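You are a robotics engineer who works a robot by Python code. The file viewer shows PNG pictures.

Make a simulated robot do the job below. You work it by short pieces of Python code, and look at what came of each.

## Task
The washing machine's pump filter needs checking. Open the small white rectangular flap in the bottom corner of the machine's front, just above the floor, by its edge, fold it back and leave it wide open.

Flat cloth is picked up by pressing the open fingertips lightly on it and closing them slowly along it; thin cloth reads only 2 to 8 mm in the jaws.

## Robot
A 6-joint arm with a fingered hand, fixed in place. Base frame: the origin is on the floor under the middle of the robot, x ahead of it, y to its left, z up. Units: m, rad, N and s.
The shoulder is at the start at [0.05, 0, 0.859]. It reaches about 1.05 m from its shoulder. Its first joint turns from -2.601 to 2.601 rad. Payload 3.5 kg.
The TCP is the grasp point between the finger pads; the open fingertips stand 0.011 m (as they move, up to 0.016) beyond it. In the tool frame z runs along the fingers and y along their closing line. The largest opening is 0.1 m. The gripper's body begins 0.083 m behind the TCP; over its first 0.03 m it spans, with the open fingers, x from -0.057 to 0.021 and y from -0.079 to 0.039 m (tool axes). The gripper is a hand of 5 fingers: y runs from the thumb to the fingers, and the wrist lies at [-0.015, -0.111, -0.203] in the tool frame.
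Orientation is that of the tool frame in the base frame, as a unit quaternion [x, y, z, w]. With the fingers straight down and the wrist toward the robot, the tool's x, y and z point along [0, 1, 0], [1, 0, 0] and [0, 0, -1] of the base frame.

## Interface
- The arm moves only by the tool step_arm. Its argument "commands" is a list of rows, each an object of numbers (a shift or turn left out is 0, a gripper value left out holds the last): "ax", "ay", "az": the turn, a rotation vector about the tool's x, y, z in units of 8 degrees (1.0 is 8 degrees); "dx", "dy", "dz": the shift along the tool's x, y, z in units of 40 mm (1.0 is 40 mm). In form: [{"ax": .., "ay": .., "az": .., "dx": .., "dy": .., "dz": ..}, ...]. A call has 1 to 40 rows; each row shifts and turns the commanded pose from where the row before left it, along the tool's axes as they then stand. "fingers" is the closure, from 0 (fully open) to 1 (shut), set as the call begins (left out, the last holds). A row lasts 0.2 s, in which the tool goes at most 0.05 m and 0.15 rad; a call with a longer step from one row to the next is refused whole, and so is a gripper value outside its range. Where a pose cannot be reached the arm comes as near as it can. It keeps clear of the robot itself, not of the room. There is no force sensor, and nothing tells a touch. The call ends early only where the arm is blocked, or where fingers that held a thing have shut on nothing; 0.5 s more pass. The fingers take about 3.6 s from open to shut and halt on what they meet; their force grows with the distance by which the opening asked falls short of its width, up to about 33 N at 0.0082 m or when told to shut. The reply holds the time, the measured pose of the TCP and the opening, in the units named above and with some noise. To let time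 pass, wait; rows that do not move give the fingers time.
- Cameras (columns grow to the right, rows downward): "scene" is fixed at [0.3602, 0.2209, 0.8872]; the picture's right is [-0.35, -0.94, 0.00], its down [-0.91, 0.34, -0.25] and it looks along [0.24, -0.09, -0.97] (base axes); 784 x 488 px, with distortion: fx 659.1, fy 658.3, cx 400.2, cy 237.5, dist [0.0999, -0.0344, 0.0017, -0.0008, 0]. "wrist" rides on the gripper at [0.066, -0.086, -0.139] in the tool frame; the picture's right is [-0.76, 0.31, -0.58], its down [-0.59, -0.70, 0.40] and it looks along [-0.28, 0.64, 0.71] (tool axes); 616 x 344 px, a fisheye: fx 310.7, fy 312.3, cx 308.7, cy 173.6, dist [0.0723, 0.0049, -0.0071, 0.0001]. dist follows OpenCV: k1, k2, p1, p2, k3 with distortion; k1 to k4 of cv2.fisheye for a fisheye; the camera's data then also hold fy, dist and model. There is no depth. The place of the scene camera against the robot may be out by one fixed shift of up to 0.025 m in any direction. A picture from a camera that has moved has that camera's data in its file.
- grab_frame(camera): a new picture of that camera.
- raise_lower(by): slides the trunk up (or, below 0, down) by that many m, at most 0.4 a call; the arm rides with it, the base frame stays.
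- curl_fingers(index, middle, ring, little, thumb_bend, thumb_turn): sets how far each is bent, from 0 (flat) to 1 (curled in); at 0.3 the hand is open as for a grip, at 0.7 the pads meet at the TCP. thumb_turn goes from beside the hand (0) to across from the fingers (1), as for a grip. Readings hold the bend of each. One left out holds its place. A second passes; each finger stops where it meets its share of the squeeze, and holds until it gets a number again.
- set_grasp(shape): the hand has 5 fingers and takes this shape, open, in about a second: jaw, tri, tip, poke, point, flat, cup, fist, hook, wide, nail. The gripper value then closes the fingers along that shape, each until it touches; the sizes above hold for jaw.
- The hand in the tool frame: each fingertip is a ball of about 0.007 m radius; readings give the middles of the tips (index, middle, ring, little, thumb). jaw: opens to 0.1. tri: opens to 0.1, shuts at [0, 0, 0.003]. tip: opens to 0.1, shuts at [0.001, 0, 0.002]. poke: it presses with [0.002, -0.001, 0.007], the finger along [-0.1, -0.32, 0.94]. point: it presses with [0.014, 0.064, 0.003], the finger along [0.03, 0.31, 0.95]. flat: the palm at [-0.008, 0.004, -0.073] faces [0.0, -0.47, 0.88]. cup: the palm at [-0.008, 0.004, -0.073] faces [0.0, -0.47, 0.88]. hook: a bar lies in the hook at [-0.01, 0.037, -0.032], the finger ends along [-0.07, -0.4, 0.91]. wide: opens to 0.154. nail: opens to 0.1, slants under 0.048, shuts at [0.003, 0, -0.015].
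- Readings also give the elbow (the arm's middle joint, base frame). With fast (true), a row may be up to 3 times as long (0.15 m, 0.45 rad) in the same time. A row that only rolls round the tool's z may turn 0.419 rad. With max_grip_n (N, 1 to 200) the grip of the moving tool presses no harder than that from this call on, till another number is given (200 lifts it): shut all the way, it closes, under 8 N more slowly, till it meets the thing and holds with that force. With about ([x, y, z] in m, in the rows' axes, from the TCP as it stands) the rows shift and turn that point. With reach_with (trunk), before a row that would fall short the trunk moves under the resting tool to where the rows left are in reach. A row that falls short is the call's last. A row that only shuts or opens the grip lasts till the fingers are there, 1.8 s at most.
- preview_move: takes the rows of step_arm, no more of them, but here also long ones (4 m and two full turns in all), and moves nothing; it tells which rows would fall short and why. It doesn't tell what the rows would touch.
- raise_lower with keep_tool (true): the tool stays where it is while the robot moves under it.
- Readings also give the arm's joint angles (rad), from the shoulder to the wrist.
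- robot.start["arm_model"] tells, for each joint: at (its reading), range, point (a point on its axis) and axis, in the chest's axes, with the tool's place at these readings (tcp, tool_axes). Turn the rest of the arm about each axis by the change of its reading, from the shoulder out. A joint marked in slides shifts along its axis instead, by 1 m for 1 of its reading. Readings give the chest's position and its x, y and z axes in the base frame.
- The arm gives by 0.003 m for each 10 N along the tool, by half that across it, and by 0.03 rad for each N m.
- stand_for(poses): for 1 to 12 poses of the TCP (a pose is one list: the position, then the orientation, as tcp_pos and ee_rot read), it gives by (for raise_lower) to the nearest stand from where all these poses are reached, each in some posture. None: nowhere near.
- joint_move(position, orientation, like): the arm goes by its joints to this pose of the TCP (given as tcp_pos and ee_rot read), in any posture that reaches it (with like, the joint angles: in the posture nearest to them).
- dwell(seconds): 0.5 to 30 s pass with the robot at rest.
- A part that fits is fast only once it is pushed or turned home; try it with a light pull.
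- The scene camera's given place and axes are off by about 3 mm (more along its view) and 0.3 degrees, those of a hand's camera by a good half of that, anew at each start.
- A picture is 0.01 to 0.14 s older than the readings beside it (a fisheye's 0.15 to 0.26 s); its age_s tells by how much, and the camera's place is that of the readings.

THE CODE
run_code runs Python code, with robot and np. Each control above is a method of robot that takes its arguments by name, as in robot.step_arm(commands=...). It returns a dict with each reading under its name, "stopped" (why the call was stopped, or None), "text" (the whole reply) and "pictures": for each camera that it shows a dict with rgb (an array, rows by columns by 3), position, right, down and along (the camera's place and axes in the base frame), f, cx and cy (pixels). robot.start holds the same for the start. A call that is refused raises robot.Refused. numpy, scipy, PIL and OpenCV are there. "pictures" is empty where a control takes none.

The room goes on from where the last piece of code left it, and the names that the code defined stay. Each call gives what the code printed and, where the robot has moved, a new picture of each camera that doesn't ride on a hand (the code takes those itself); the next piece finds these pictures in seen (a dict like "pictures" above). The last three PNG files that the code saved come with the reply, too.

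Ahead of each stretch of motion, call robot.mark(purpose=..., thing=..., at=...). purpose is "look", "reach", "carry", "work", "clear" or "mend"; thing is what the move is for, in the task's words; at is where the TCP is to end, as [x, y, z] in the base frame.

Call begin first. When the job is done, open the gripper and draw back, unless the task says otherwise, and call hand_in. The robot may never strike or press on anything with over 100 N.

Request:
begin()

```text
The code runs in /workdir/runs/start0.
time: 0.0
tcp_pos: [0.5248, 0.117, 0.3448]
ee_rot: [0.707, 0.707, 0.0, 0.001]
opening: 0.0998
shape: jaw
bend: [0.3, 0.3, 0.3, 0.3, 0.3, 0.98]
fingertips: [[0.0058, 0.0543, 0.0001], [-0.0111, 0.0567, 0.0036], [-0.0282, 0.0568, -0.0003], [-0.0426, 0.0522, -0.0209], [-0.0004, -0.0592, 0.003]]
joint angles: [-0.276, 0.878, 0.0, 0.009, -0.59, -0.298, 0.791]
elbow: [0.3397, 0.0799, 0.6117]
trunk travel left (down, up): [-0.354, 0.356]
chest position: [0.0005, 0.0009, 0.8598]
chest axes: [[1.0, -0.0004, -0.0003], [0.0004, 1.0, -0.0009], [0.0003, 0.0009, 1.0]]
at 0 s; pictures: scene
```

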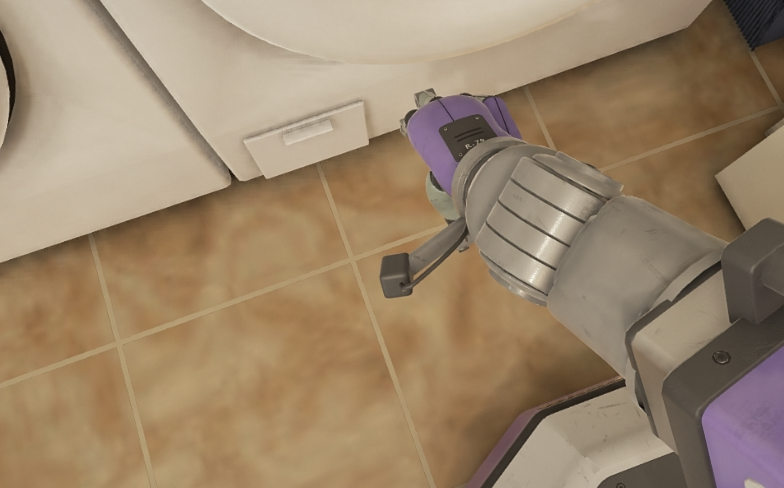

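```python
import numpy as np, cv2
from PIL import Image
print({k:v for k,v in robot.start.items() if k not in('pictures',)})
s=robot.grab_frame(camera='scene'); w=robot.grab_frame(camera='wrist')
S0=s['pictures']['scene']; W0=w['pictures']['wrist']
for P in (S0,W0): print({k:v for k,v in P.items() if k!='rgb'})
Image.fromarray(S0['rgb'][60:220,200:440]).resize((1440,960),Image.BICUBIC).save('s.png')
Image.fromarray(W0['rgb']).resize((1232,688),Image.BICUBIC).save('w.png')
```

```text
{'stopped': None, 'text': 'time: 0.0\ntcp_pos: [0.5248, 0.117, 0.3448]\nee_rot: [0.707, 0.707, 0.0, 0.001]\nopening: 0.0998\nshape: jaw\nbend: [0.3, 0.3, 0.3, 0.3, 0.3, 0.98]\nfingertips: [[0.0058, 0.0543, 0.0001], [-0.0111, 0.0567, 0.0036], [-0.0282, 0.0568, -0.0003], [-0.0426, 0.0522, -0.0209], [-0.0004, -0.0592, 0.003]]\njoint angles: [-0.276, 0.878, 0.0, 0.009, -0.59, -0.298, 0.791]\nelbow: [0.3397, 0.0799, 0.6117]\ntrunk travel left (down, up): [-0.354, 0.356]\nchest position: [0.0005, 0.0009, 0.8598]\nchest axes: [[1.0, -0.0004, -0.0003], [0.0004, 1.0, -0.0009], [0.0003, 0.0009, 1.0]]', 'time': 0.0, 'tcp_pos': [0.5248, 0.117, 0.3448], 'ee_rot': [0.707, 0.707, 0.0, 0.001], 'opening': 0.0998, 'shape': 'jaw', 'bend': [0.3, 0.3, 0.3, 0.3, 0.3, 0.98], 'fingertips': [[0.0058, 0.0543, 0.0001], [-0.0111, 0.0567, 0.0036], [-0.0282, 0.0568, -0.0003], [-0.0426, 0.0522, -0.0209], [-0.0004, -0.0592, 0.003]], 'joint angles': [-0.276, 0.878, 0.0, 0.009, -0.59, -0.298, 0.791], 'elbow': [0.3397, 0.0799, 0.6117], 'trunk travel left (down, up)': [-0.354, 0.356], 'chest position': [0.0005, 0.0009, 0.8598], 'chest axes': [[1.0, -0.0004, -0.0003], [0.0004, 1.0, -0.0009], [0.0003, 0.0009, 1.0]], 'arm_model': {'at': [-0.27506, 0.87808, 0.0, 0.00942, -0.58957, -0.2988, 0.79098], 'range': [[-2.56563, 2.56563],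 [0.66323, 2.40855], [0.0, 0.0], [0.0, 0.33161], [-2.86234, 2.86234], [-2.00713, 2.00713], [-3.00197, 3.00197]], 'point': [[0.0498, -0.0007, -0.1297], [0.0497, -0.0008, 0.0003], [0.3164, 0.0747, -0.2294], [0.3382, 0.0809, -0.2482], [0.3382, 0.0809, -0.2482], [0.4123, 0.1018, -0.312], [0.4514, 0.1019, -0.3639]], 'axis': [[0.0003, 0.0009, -1.0], [0.2717, -0.9624, -0.0008], [0.0, 0.0, 0.0], [0.7408, 0.2097, -0.6381], [0.7408, 0.2097, -0.6381], [0.5674, -0.7038, 0.4275], [0.6021, 0.0005, -0.7984]], 'slides': [False, False, False, True, False, False, False], 'tcp': [0.5236, 0.117, -0.5149], 'tool_axes': [[0.0005, 1.0, 0.001], [1.0, -0.0005, 0.0004], [0.0004, 0.001, -1.0]]}}
{'position': array([0.3602, 0.2209, 0.8872]), 'right': array([-0.3478, -0.9376,  0.    ]), 'down': array([-0.9074,  0.3366, -0.2517]), 'along': array([ 0.236 , -0.0875, -0.9678]), 'f': 659.1, 'cx': 400.2, 'cy': 237.5, 'fy': 658.3, 'dist': array([ 0.0999, -0.0344,  0.0017, -0.0008,  0.    ]), 'model': 'radial', 'age_s': 0.084}
{'position': array([0.4379, 0.183 , 0.4815]), 'right': array([ 0.3061, -0.7567,  0.5776]), 'down': array([-0.7033, -0.5887, -0.3985]), 'along': array([ 0.6417, -0.2842, -0.7124]), 'f': 310.7, 'cx': 308.7, 'cy': 173.6, 'fy': 312.3, 'dist': array([ 0.0723,  0.0049, -0.0071,  0.0001]), 'model': 'fisheye', 'age_s': 0.196}
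at 0 s; pictures: s.png, w.png
```

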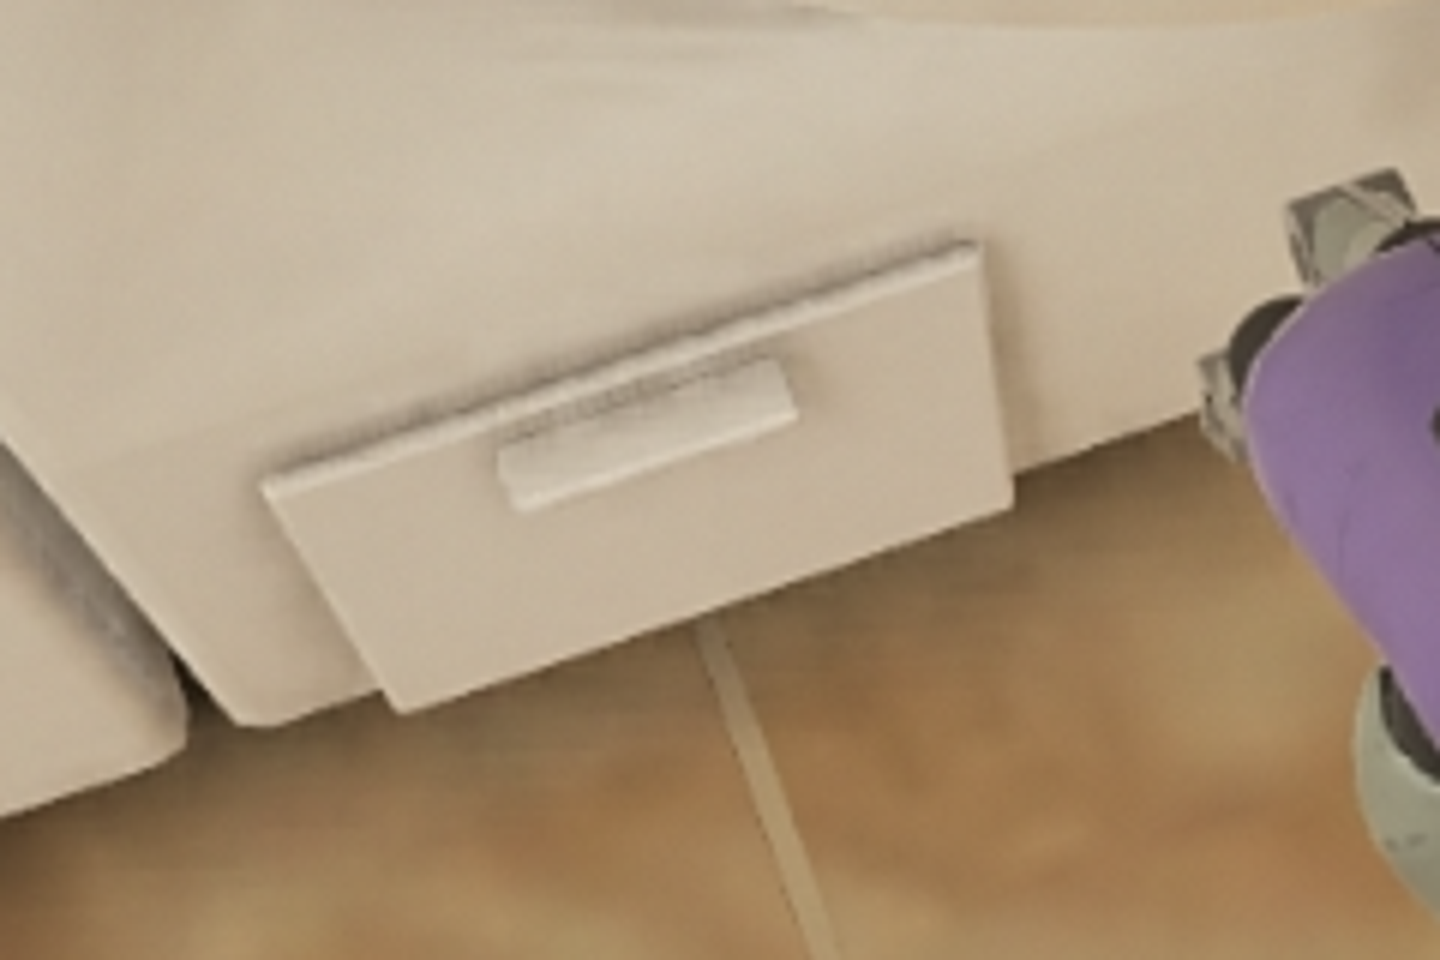

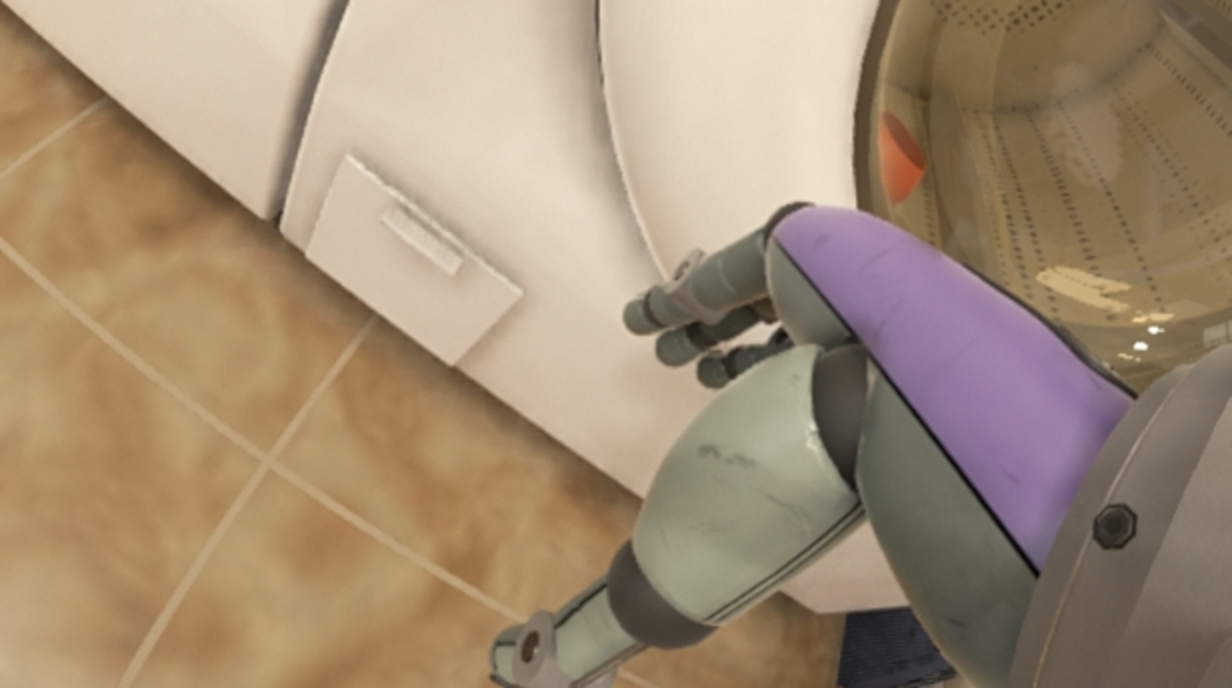

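```python
from scipy.spatial.transform import Rotation as Rot
np.set_printoptions(precision=4,suppress=True,linewidth=160)
def KM(P): return np.array([[P['f'],0,P['cx']],[0,P['fy'],P['cy']],[0,0,1.]])
def CM(P):
    M=np.array([P['right'],P['down'],P['along']]).T
    u,_,v=np.linalg.svd(M); return u@v
def ray(P,uv):
    p=np.array(uv,float).reshape(1,1,2)
    if P['model']=='fisheye': n=cv2.fisheye.undistortPoints(p,KM(P),np.array(P['dist'],float))
    else: n=cv2.undistortPoints(p,KM(P),np.array(P['dist'],float))
    d=CM(P)@np.r_[n.ravel(),1]; return np.array(P['position'],float),d/np.linalg.norm(d)
def proj(P,X):
    X=np.atleast_2d(np.array(X,float)); c=(X-P['position'])@CM(P)
    if P['model']=='fisheye': u,_=cv2.fisheye.projectPoints(c.reshape(-1,1,3),np.zeros(3),np.zeros(3),KM(P),np.array(P['dist'],float))
    else: u,_=cv2.projectPoints(c.reshape(-1,1,3),np.zeros(3),np.zeros(3),KM(P),np.array(P['dist'],float))
    return u.reshape(-1,2)
def tri(*obs):
    A=np.zeros((3,3));b=np.zeros(3);rs=[ray(P,uv) for P,uv in obs]
    for o,d in rs:
        M=np.eye(3)-np.outer(d,d);A+=M;b+=M@o
    X=np.linalg.solve(A,b)
    return X,[round(float(np.linalg.norm(np.cross(X-o,d))),4) for o,d in rs]
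def onz(P,uv,z):
    o,d=ray(P,uv); return o+d*(z-o[2])/d[2]
def crop(P,x0,y0,x1,y1,k,name):
    Image.fromarray(P['rgb'][y0:y1,x0:x1]).resize(((x1-x0)*k,(y1-y0)*k),Image.BICUBIC).save(name)
sc=lambda x,y:(200+(x+.5)/6-.5,60+(y+.5)/6-.5)
wc=lambda x,y:((x+.5)/2-.5,(y+.5)/2-.5)
pts={'TL':((265,494),(348,155)),'TR':((980,255),(521,293)),'BL':((402,714),(305,255)),'BR':((1013,506),(453,365)),'lipL':((520,510),(382,218)),'lipR':((798,414),(453,274))}
for k,(a,b) in pts.items(): print(k,*tri((S0,sc(*a)),(W0,wc(*b))))
print('tile',*tri((S0,(352.5,259.5)),(W0,wc(268,461))), onz(S0,(352.5,259.5),0),onz(W0,wc(268,461),0))
crop(W0,130,60,290,200,8,'w.png')
```

```text
TL [0.7104 0.2848 0.1633] [0.0024, 0.0024]
TR [0.7083 0.1377 0.1648] [0.0014, 0.0014]
BL [0.7075 0.2847 0.0398] [0.0005, 0.0005]
BR [0.7039 0.1376 0.0474] [0.0021, 0.0021]
lipL [0.693  0.2402 0.156 ] [0.0017, 0.0017]
lipR [0.6937 0.1817 0.1546] [0.0019, 0.0019]
tile [ 0.5776  0.2131 -0.0334] [0.0004, 0.0004] [0.57   0.2132 0.    ] [0.5682 0.2112 0.    ]
at 0 s; pictures: w.png
```

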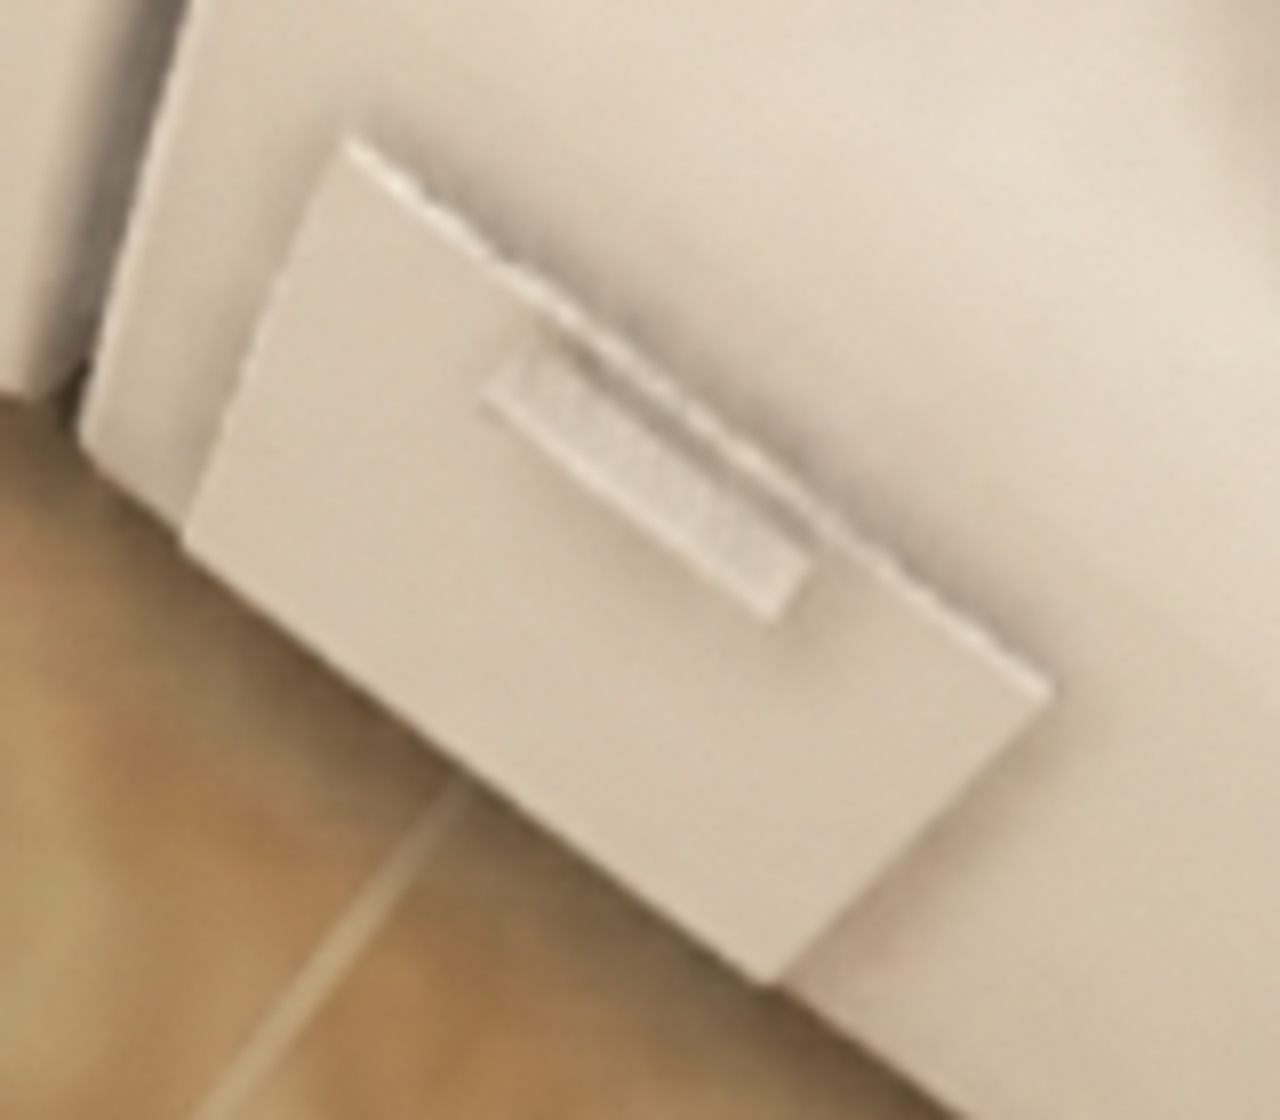

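```python
def Rth(th,yaw=0):
    t=np.radians(th)
    R=np.array([[0,1,0],[np.sin(t),0,np.cos(t)],[np.cos(t),0,-np.sin(t)]]).T
    return Rot.from_euler('z',yaw,degrees=True).as_matrix()@R
def pose(p,R): return [float(v) for v in list(p)+list(Rot.from_matrix(R).as_quat())]
Ps=[([0.60,0.21,0.19],35),([0.69,0.21,0.165],15),([0.635,0.21,0.15],10),([0.66,0.21,0.18],45),([0.59,0.21,0.06],55)]
print(robot.stand_for(poses=[pose(p,Rth(t)) for p,t in Ps])['text'])
for p,t in Ps:
    wv=np.array(p)+Rth(t)@np.array([-0.015,-0.111,-0.203])
    for zs in (0.70,0.66,0.6,0.55):
        d=wv-np.array([0.05,0,zs]); print(p,t,wv,zs,'len %.3f pitch %.3f'%(np.linalg.norm(d),np.arctan2(np.hypot(*d[:2]),-d[2])))
# robot base outline, box etc
for uv in [(470,480),(520,412),(622,378)]:
    print(uv,[onz(S0,uv,z) for z in (0.05,0.15,0.25)])
Image.fromarray(S0['rgb']).resize((1568,976),Image.BICUBIC).save('s.png')
```

```text
by: None
[0.6, 0.21, 0.19] 35 [0.37   0.195  0.2155] 0.7 len 0.613 pitch 0.658
[0.6, 0.21, 0.19] 35 [0.37   0.195  0.2155] 0.66 len 0.581 pitch 0.701
[0.6, 0.21, 0.19] 35 [0.37   0.195  0.2155] 0.6 len 0.537 pitch 0.773
[0.6, 0.21, 0.19] 35 [0.37   0.195  0.2155] 0.55 len 0.502 pitch 0.842
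[0.69, 0.21, 0.165] 15 [0.4652 0.195  0.1103] 0.7 len 0.747 pitch 0.661
[0.69, 0.21, 0.165] 15 [0.4652 0.195  0.1103] 0.66 len 0.716 pitch 0.695
[0.69, 0.21, 0.165] 15 [0.4652 0.195  0.1103] 0.6 len 0.671 pitch 0.753
[0.69, 0.21, 0.165] 15 [0.4652 0.195  0.1103] 0.55 len 0.635 pitch 0.807
[0.635, 0.21, 0.15] 10 [0.4158 0.195  0.0759] 0.7 len 0.749 pitch 0.586
[0.635, 0.21, 0.15] 10 [0.4158 0.195  0.0759] 0.66 len 0.716 pitch 0.617
[0.635, 0.21, 0.15] 10 [0.4158 0.195  0.0759] 0.6 len 0.668 pitch 0.669
[0.635, 0.21, 0.15] 10 [0.4158 0.195  0.0759] 0.55 len 0.630 pitch 0.719
[0.66, 0.21, 0.18] 45 [0.438  0.195  0.2451] 0.7 len 0.629 pitch 0.762
[0.66, 0.21, 0.18] 45 [0.438  0.195  0.2451] 0.66 len 0.601 pitch 0.808
[0.66, 0.21, 0.18] 45 [0.438  0.195  0.2451] 0.6 len 0.561 pitch 0.886
[0.66, 0.21, 0.18] 45 [0.438  0.195  0.2451] 0.55 len 0.531 pitch 0.959
[0.59, 0.21, 0.06] 55 [0.3826 0.195  0.1626] 0.7 len 0.661 pitch 0.622
[0.59, 0.21, 0.06] 55 [0.3826 0.195  0.1626] 0.66 len 0.629 pitch 0.659
[0.59, 0.21, 0.06] 55 [0.3826 0.195  0.1626] 0.6 len 0.583 pitch 0.723
[0.59, 0.21, 0.06] 55 [0.3826 0.195  0.1626] 0.55 len 0.547 pitch 0.783
(470, 480) [array([0.2578, 0.1708, 0.05  ]), array([0.27  , 0.1768, 0.15  ]), array([0.2822, 0.1828, 0.25  ])]
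(520, 412) [array([0.308 , 0.0848, 0.05  ]), array([0.3142, 0.1011, 0.15  ]), array([0.3204, 0.1173, 0.25  ])]
(622, 378) [array([ 0.3028, -0.048 ,  0.05  ]), array([ 0.3096, -0.0159,  0.15  ]), array([0.3165, 0.0162, 0.25  ])]
at 0 s; pictures: scene, s.png
```

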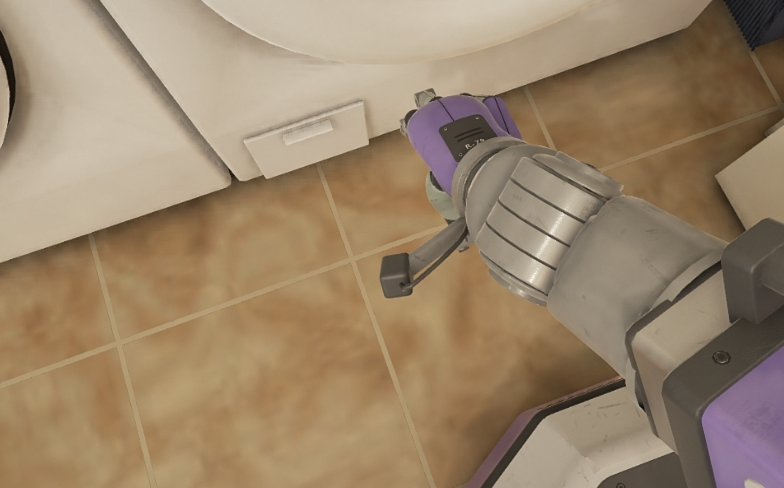

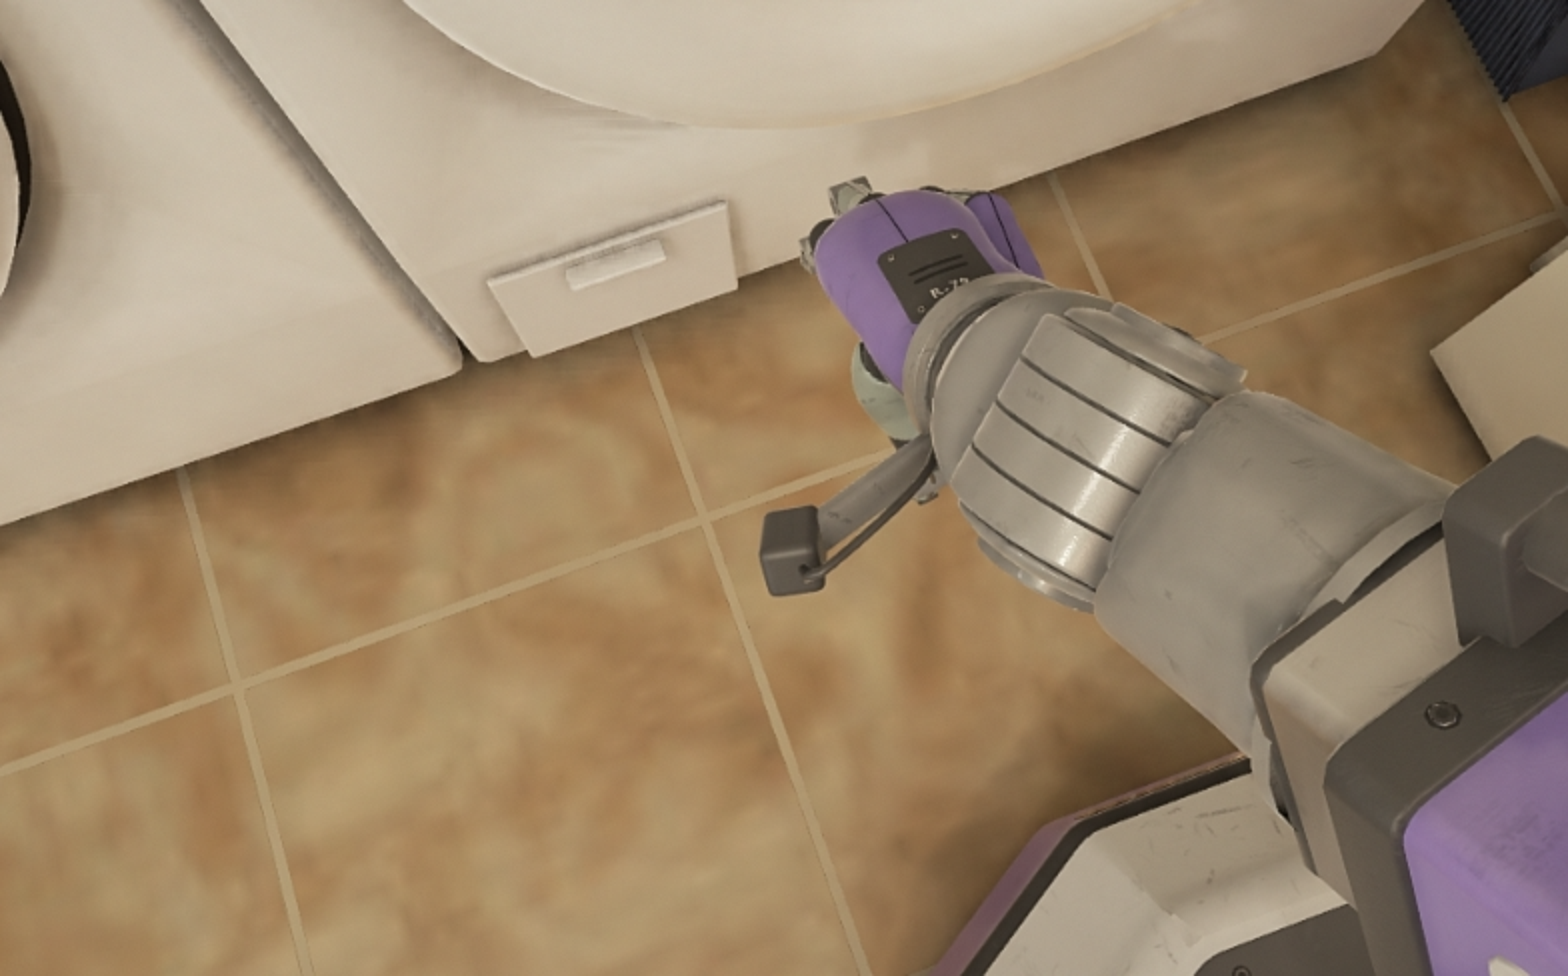

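```python
for p in ([0.60,0.21,0.19],[0.69,0.21,0.165],[0.66,0.21,0.165],[0.635,0.21,0.15],[0.60,0.21,0.10],[0.59,0.21,0.06],[0.61,0.21,0.04]):
    print(p,[(t,robot.stand_for(poses=[pose(p,Rth(t))])['text']) for t in (5,10,15,20,30,40,50,60,75,90)])
```

```text
[0.6, 0.21, 0.19] [(5, 'by: None'), (10, 'by: None'), (15, 'by: None'), (20, 'by: None'), (30, 'by: None'), (40, 'by: -0.3'), (50, 'by: None'), (60, 'by: -0.2'), (75, 'by: -0.1'), (90, 'by: -0.1')]
[0.69, 0.21, 0.165] [(5, 'by: None'), (10, 'by: None'), (15, 'by: None'), (20, 'by: -0.3'), (30, 'by: -0.3'), (40, 'by: -0.2'), (50, 'by: -0.2'), (60, 'by: -0.2'), (75, 'by: -0.2'), (90, 'by: -0.2')]
[0.66, 0.21, 0.165] [(5, 'by: None'), (10, 'by: None'), (15, 'by: None'), (20, 'by: None'), (30, 'by: -0.3'), (40, 'by: -0.3'), (50, 'by: -0.2'), (60, 'by: -0.2'), (75, 'by: -0.1'), (90, 'by: -0.2')]
[0.635, 0.21, 0.15] [(5, 'by: None'), (10, 'by: None'), (15, 'by: None'), (20, 'by: None'), (30, 'by: None'), (40, 'by: -0.3'), (50, 'by: -0.3'), (60, 'by: -0.2'), (75, 'by: -0.1'), (90, 'by: -0.1')]
[0.6, 0.21, 0.1] [(5, 'by: None'), (10, 'by: None'), (15, 'by: None'), (20, 'by: None'), (30, 'by: None'), (40, 'by: None'), (50, 'by: None'), (60, 'by: -0.3'), (75, 'by: -0.2'), (90, 'by: -0.2')]
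[0.59, 0.21, 0.06] [(5, 'by: None'), (10, 'by: None'), (15, 'by: None'), (20, 'by: None'), (30, 'by: None'), (40, 'by: None'), (50, 'by: None'), (60, 'by: None'), (75, 'by: -0.3'), (90, 'by: -0.2')]
[0.61, 0.21, 0.04] [(5, 'by: None'), (10, 'by: None'), (15, 'by: None'), (20, 'by: None'), (30, 'by: None'), (40, 'by: None'), (50, 'by: None'), (60, 'by: None'), (75, 'by: -0.3'), (90, 'by: -0.2')]
at 0 s; pictures: scene
```

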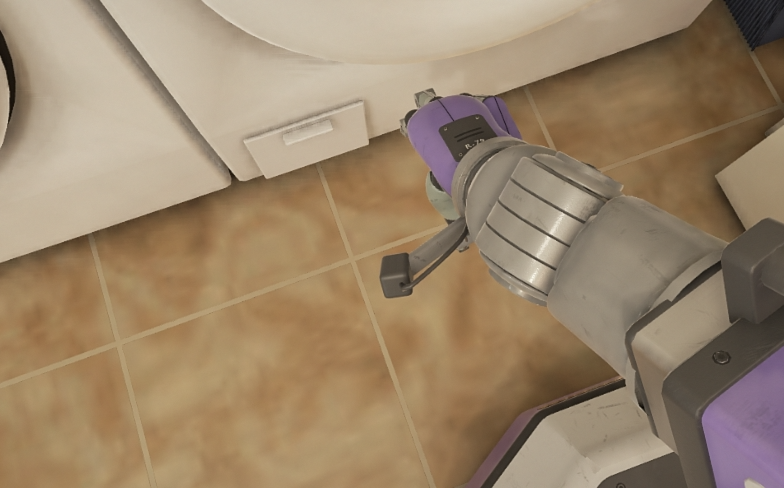

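```python
def cur(r): return np.array(r['tcp_pos'],float),Rot.from_quat(r['ee_rot']).as_matrix()
def row(p0,R0,p1,R1):
    d=R0.T@(np.array(p1)-np.array(p0))/0.04; a=Rot.from_matrix(R0.T@R1).as_rotvec(degrees=True)/8
    return dict(dx=float(d[0]),dy=float(d[1]),dz=float(d[2]),ax=float(a[0]),ay=float(a[1]),az=float(a[2]))
p0,R0=cur(robot.start)
for p,t in [([0.69,0.21,0.165],15),([0.66,0.21,0.165],15),([0.635,0.21,0.15],10),([0.635,0.21,0.15],25),([0.6,0.21,0.1],45),([0.59,0.21,0.06],60)]:
    print(p,t,robot.preview_move(commands=[row(p0,R0,p,Rth(t))])['text'])
```

```text
[0.69, 0.21, 0.165] 15 would fall short: row 1 (row 1: the arm would meet the robot's body; short by 0.204 m and 1.03 rad; no clear posture reaches the last pose from here; with reach_with the robot looks for a place from which the rows are in reach)
fingertips at the last pose, as now bent (base frame): [[0.703, 0.216, 0.217], [0.707, 0.199, 0.218], [0.703, 0.182, 0.219], [0.682, 0.167, 0.22], [0.676, 0.211, 0.107]]
[0.66, 0.21, 0.165] 15 would fall short: row 1 (row 1: the arm would meet the robot's body; short by 0.194 m and 1.03 rad; no clear posture reaches the last pose from here; with reach_with the robot looks for a place from which the rows are in reach)
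fingertips at the last pose, as now bent (base frame): [[0.673, 0.216, 0.217], [0.677, 0.199, 0.218], [0.673, 0.182, 0.219], [0.652, 0.167, 0.22], [0.646, 0.211, 0.107]]
[0.635, 0.21, 0.15] 10 would fall short: row 1 (row 1: the arm would meet the robot's body; short by 0.2 m and 1.152 rad; no clear posture reaches the last pose from here; with reach_with the robot looks for a place from which the rows are in reach)
fingertips at the last pose, as now bent (base frame): [[0.643, 0.216, 0.203], [0.648, 0.199, 0.204], [0.644, 0.182, 0.205], [0.622, 0.167, 0.205], [0.626, 0.211, 0.091]]
[0.635, 0.21, 0.15] 25 would fall short: row 1 (row 1: the arm would meet the robot's body; short by 0.192 m and 0.908 rad; no clear posture reaches the last pose from here; with reach_with the robot looks for a place from which the rows are in reach)
fingertips at the last pose, as now bent (base frame): [[0.657, 0.216, 0.199], [0.661, 0.199, 0.199], [0.658, 0.182, 0.201], [0.637, 0.167, 0.206], [0.612, 0.211, 0.095]]
[0.6, 0.21, 0.1] 45 would fall short: row 1 (row 1: the arm would meet the robot's body; short by 0.21 m and 0.611 rad; no clear posture reaches the last pose from here; with reach_with the robot looks for a place from which the rows are in reach)
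fingertips at the last pose, as now bent (base frame): [[0.638, 0.216, 0.138], [0.642, 0.199, 0.136], [0.639, 0.182, 0.139], [0.621, 0.167, 0.151], [0.56, 0.211, 0.056]]
[0.59, 0.21, 0.06] 60 would fall short: row 1 (row 1: the arm would meet the robot's body; short by 0.23 m and 0.384 rad; no clear posture reaches the last pose from here; with reach_with the robot looks for a place from which the rows are in reach)
fingertips at the last pose, as now bent (base frame): [[0.636, 0.217, 0.086], [0.64, 0.2, 0.084], [0.638, 0.183, 0.087], [0.624, 0.168, 0.104], [0.54, 0.211, 0.027]]
at 0 s; pictures: scene
```

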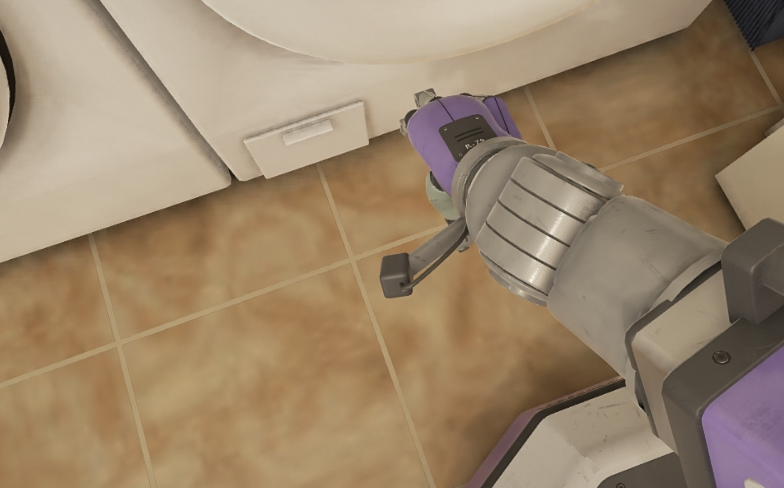

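```python
from scipy.spatial.transform import Slerp
MID=np.array([-0.0111,0.0567,0.0036])
def tcp_for(tip,R): return np.array(tip)-R@MID
def rows_through(p0,R0,poses):
    out=[]
    for p,R in poses:
        out.append(row(p0,R0,p,R)); p0,R0=np.array(p),R
    return out
def line(p0,R0,p1,R1,n):
    sl=Slerp([0,1],Rot.from_matrix([R0,R1])); out=[]
    for i in range(1,n+1):
        s=0.5-0.5*np.cos(np.pi*i/n); s=min(1,0.6*s+0.4*i/n)
        out.append((p0+(np.array(p1)-p0)*s,sl(s).as_matrix()))
    return out
R1=Rth(65); p1=tcp_for([0.662,0.21,0.20],R1)
robot.mark(purpose='reach',thing="top edge of the pump filter flap",at=[float(v) for v in p1])
r=robot.raise_lower(by=-0.2); print(r['text'])
W1=robot.grab_frame(camera='wrist')['pictures']['wrist']; S1=robot.grab_frame(camera='scene')['pictures']['scene']; r1=r
p0,R0=cur(r)
rows=rows_through(p0,R0,line(p0,R0,p1,R1,8))
pv=robot.preview_move(commands=rows); print(pv['text'])
if 'would fall short' not in pv['text']:
    r=robot.step_arm(commands=rows); print(r['text']); r2=r
    W2=robot.grab_frame(camera='wrist')['pictures']['wrist']; S2=robot.grab_frame(camera='scene')['pictures']['scene']
    crop(W2,0,0,616,344,2,'w2.png')
crop(W1,0,0,616,344,2,'w1.png')
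```

```text
time: 3.0
tcp_pos: [0.5261, 0.1166, 0.143]
ee_rot: [0.708, 0.707, -0.001, 0.001]
opening: 0.0998
shape: jaw
bend: [0.3, 0.3, 0.3, 0.3, 0.3, 0.98]
fingertips: [[0.0058, 0.0543, 0.0001], [-0.0111, 0.0567, 0.0036], [-0.0282, 0.0568, -0.0003], [-0.0426, 0.0522, -0.0209], [-0.0004, -0.0592, 0.003]]
joint angles: [-0.276, 0.881, 0.0, 0.009, -0.586, -0.302, 0.789]
elbow: [0.3405, 0.0813, 0.4118]
trunk travel left (down, up): [-0.154, 0.556]
chest position: [0.0, 0.0009, 0.6584]
chest axes: [[1.0, 0.0, -0.0003], [0.0, 1.0, -0.0009], [0.0003, 0.0009, 1.0]]
every row is in reach
fingertips at the last pose, as now bent (base frame): [[0.656, 0.228, 0.204], [0.66, 0.211, 0.201], [0.658, 0.194, 0.204], [0.646, 0.179, 0.222], [0.555, 0.222, 0.153]]
time: 5.8
tcp_pos: [0.6032, 0.2194, 0.1808]
ee_rot: [0.691, 0.691, 0.151, 0.151]
opening: 0.0998
shape: jaw
bend: [0.3, 0.3, 0.3, 0.3, 0.3, 0.98]
fingertips: [[0.0058, 0.0543, 0.0001], [-0.0111, 0.0567, 0.0036], [-0.0282, 0.0568, -0.0003], [-0.0426, 0.0522, -0.0209], [-0.0004, -0.0592, 0.003]]
joint angles: [-0.508, 0.892, 0.0, 0.061, -1.834, -0.459, 2.121]
elbow: [0.3512, 0.1639, 0.3822]
joints allow a turn about the tool's z of: [2.094, -0.349]
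trunk travel left (down, up): [-0.154, 0.556]
chest position: [0.0, 0.0011, 0.6584]
chest axes: [[1.0, 0.0, -0.0004], [0.0, 1.0, -0.0012], [0.0004, 0.0012, 1.0]]
at 6 s; pictures: scene, w2.png, w1.png
```

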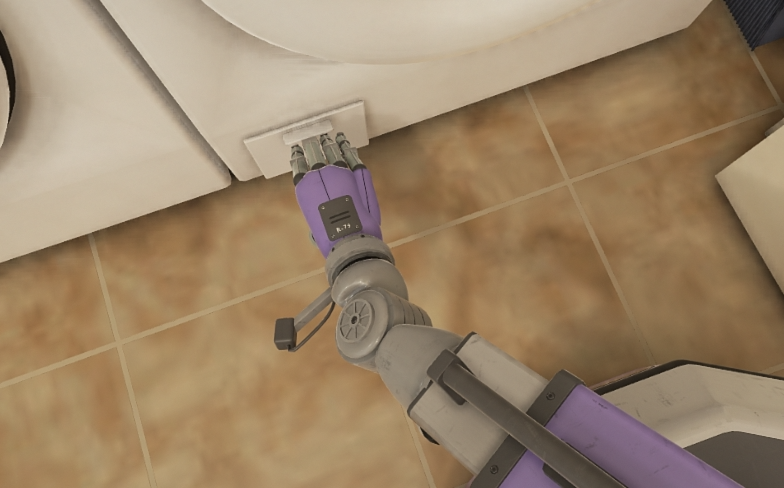

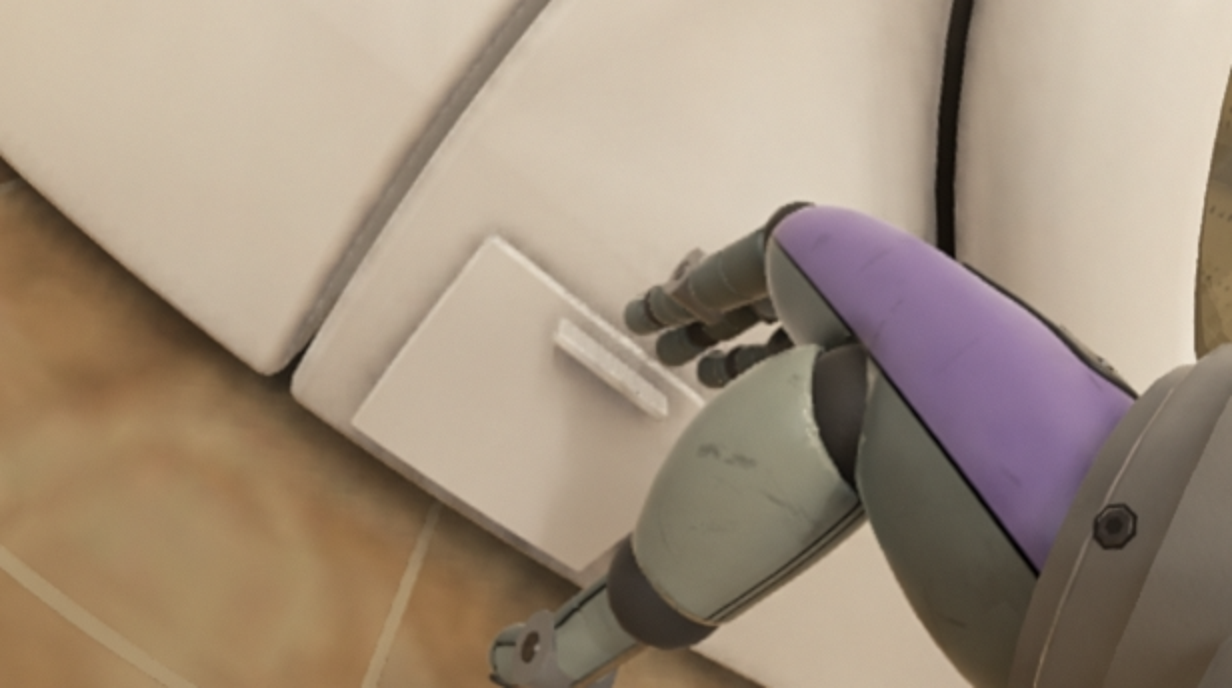

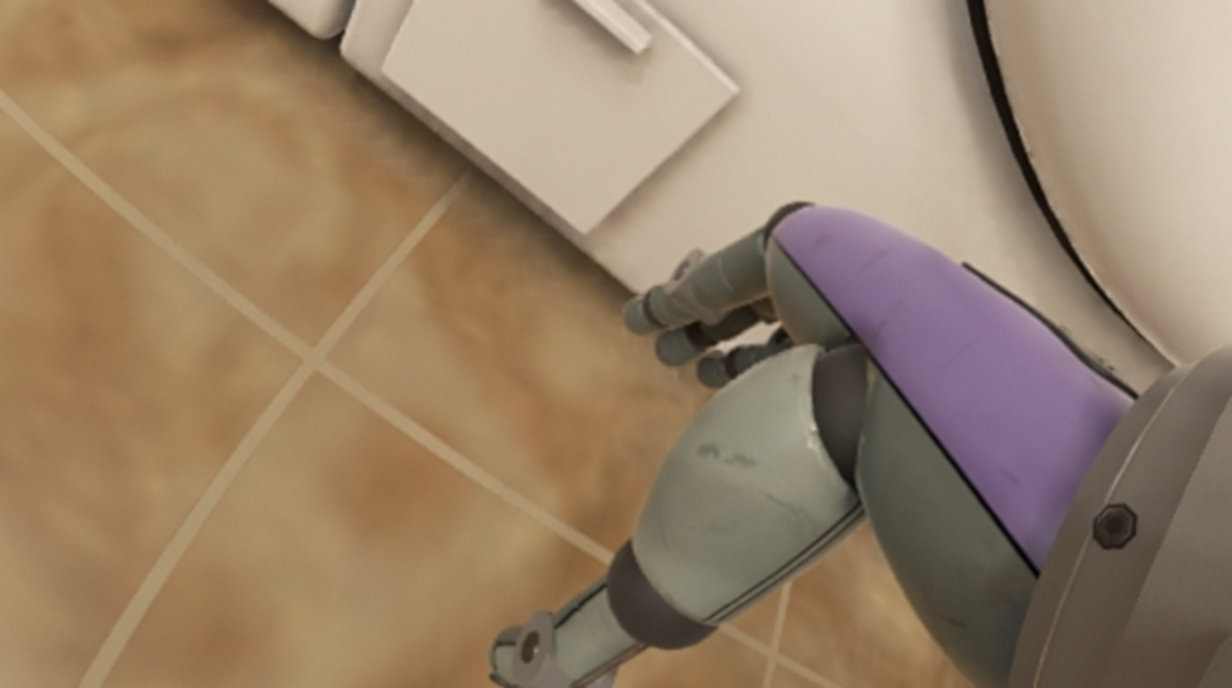

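```python
def avg(cam,n=6):
    Ps=[robot.grab_frame(camera=cam)['pictures'][cam] for _ in range(n)]
    P=dict(Ps[0]); P['rgb']=np.mean([p['rgb'] for p in Ps],0).round().astype(np.uint8)
    for k in('position','right','down','along'): P[k]=np.mean([p[k] for p in Ps],0)
    return P
W2=avg('wrist'); S2=avg('scene')
def cropc(P,x0,y0,x1,y1,k,name,marks=None,lo=1,hi=99.7):
    a=cv2.resize(P['rgb'][y0:y1,x0:x1].astype(np.float32),None,fx=k,fy=k,interpolation=cv2.INTER_CUBIC)
    l,h=np.percentile(a,[lo,hi]); a=np.clip((a-l)/(h-l)*255,0,255).astype(np.uint8).copy()
    if marks is not None:
        for u in proj(P,marks):
            cv2.circle(a,(int(round((u[0]-x0+.5)*k-.5)),int(round((u[1]-y0+.5)*k-.5))),3,(255,0,0),-1)
    Image.fromarray(a).save(name)
cropc(W2,130,100,380,305,6,'a.png',lo=10)
cropc(W1,150,0,390,160,6,'b.png',lo=10)
cropc(W0,125,60,285,200,8,'c.png',lo=10)
```

```text
at 6 s; pictures: a.png, b.png, c.png
```

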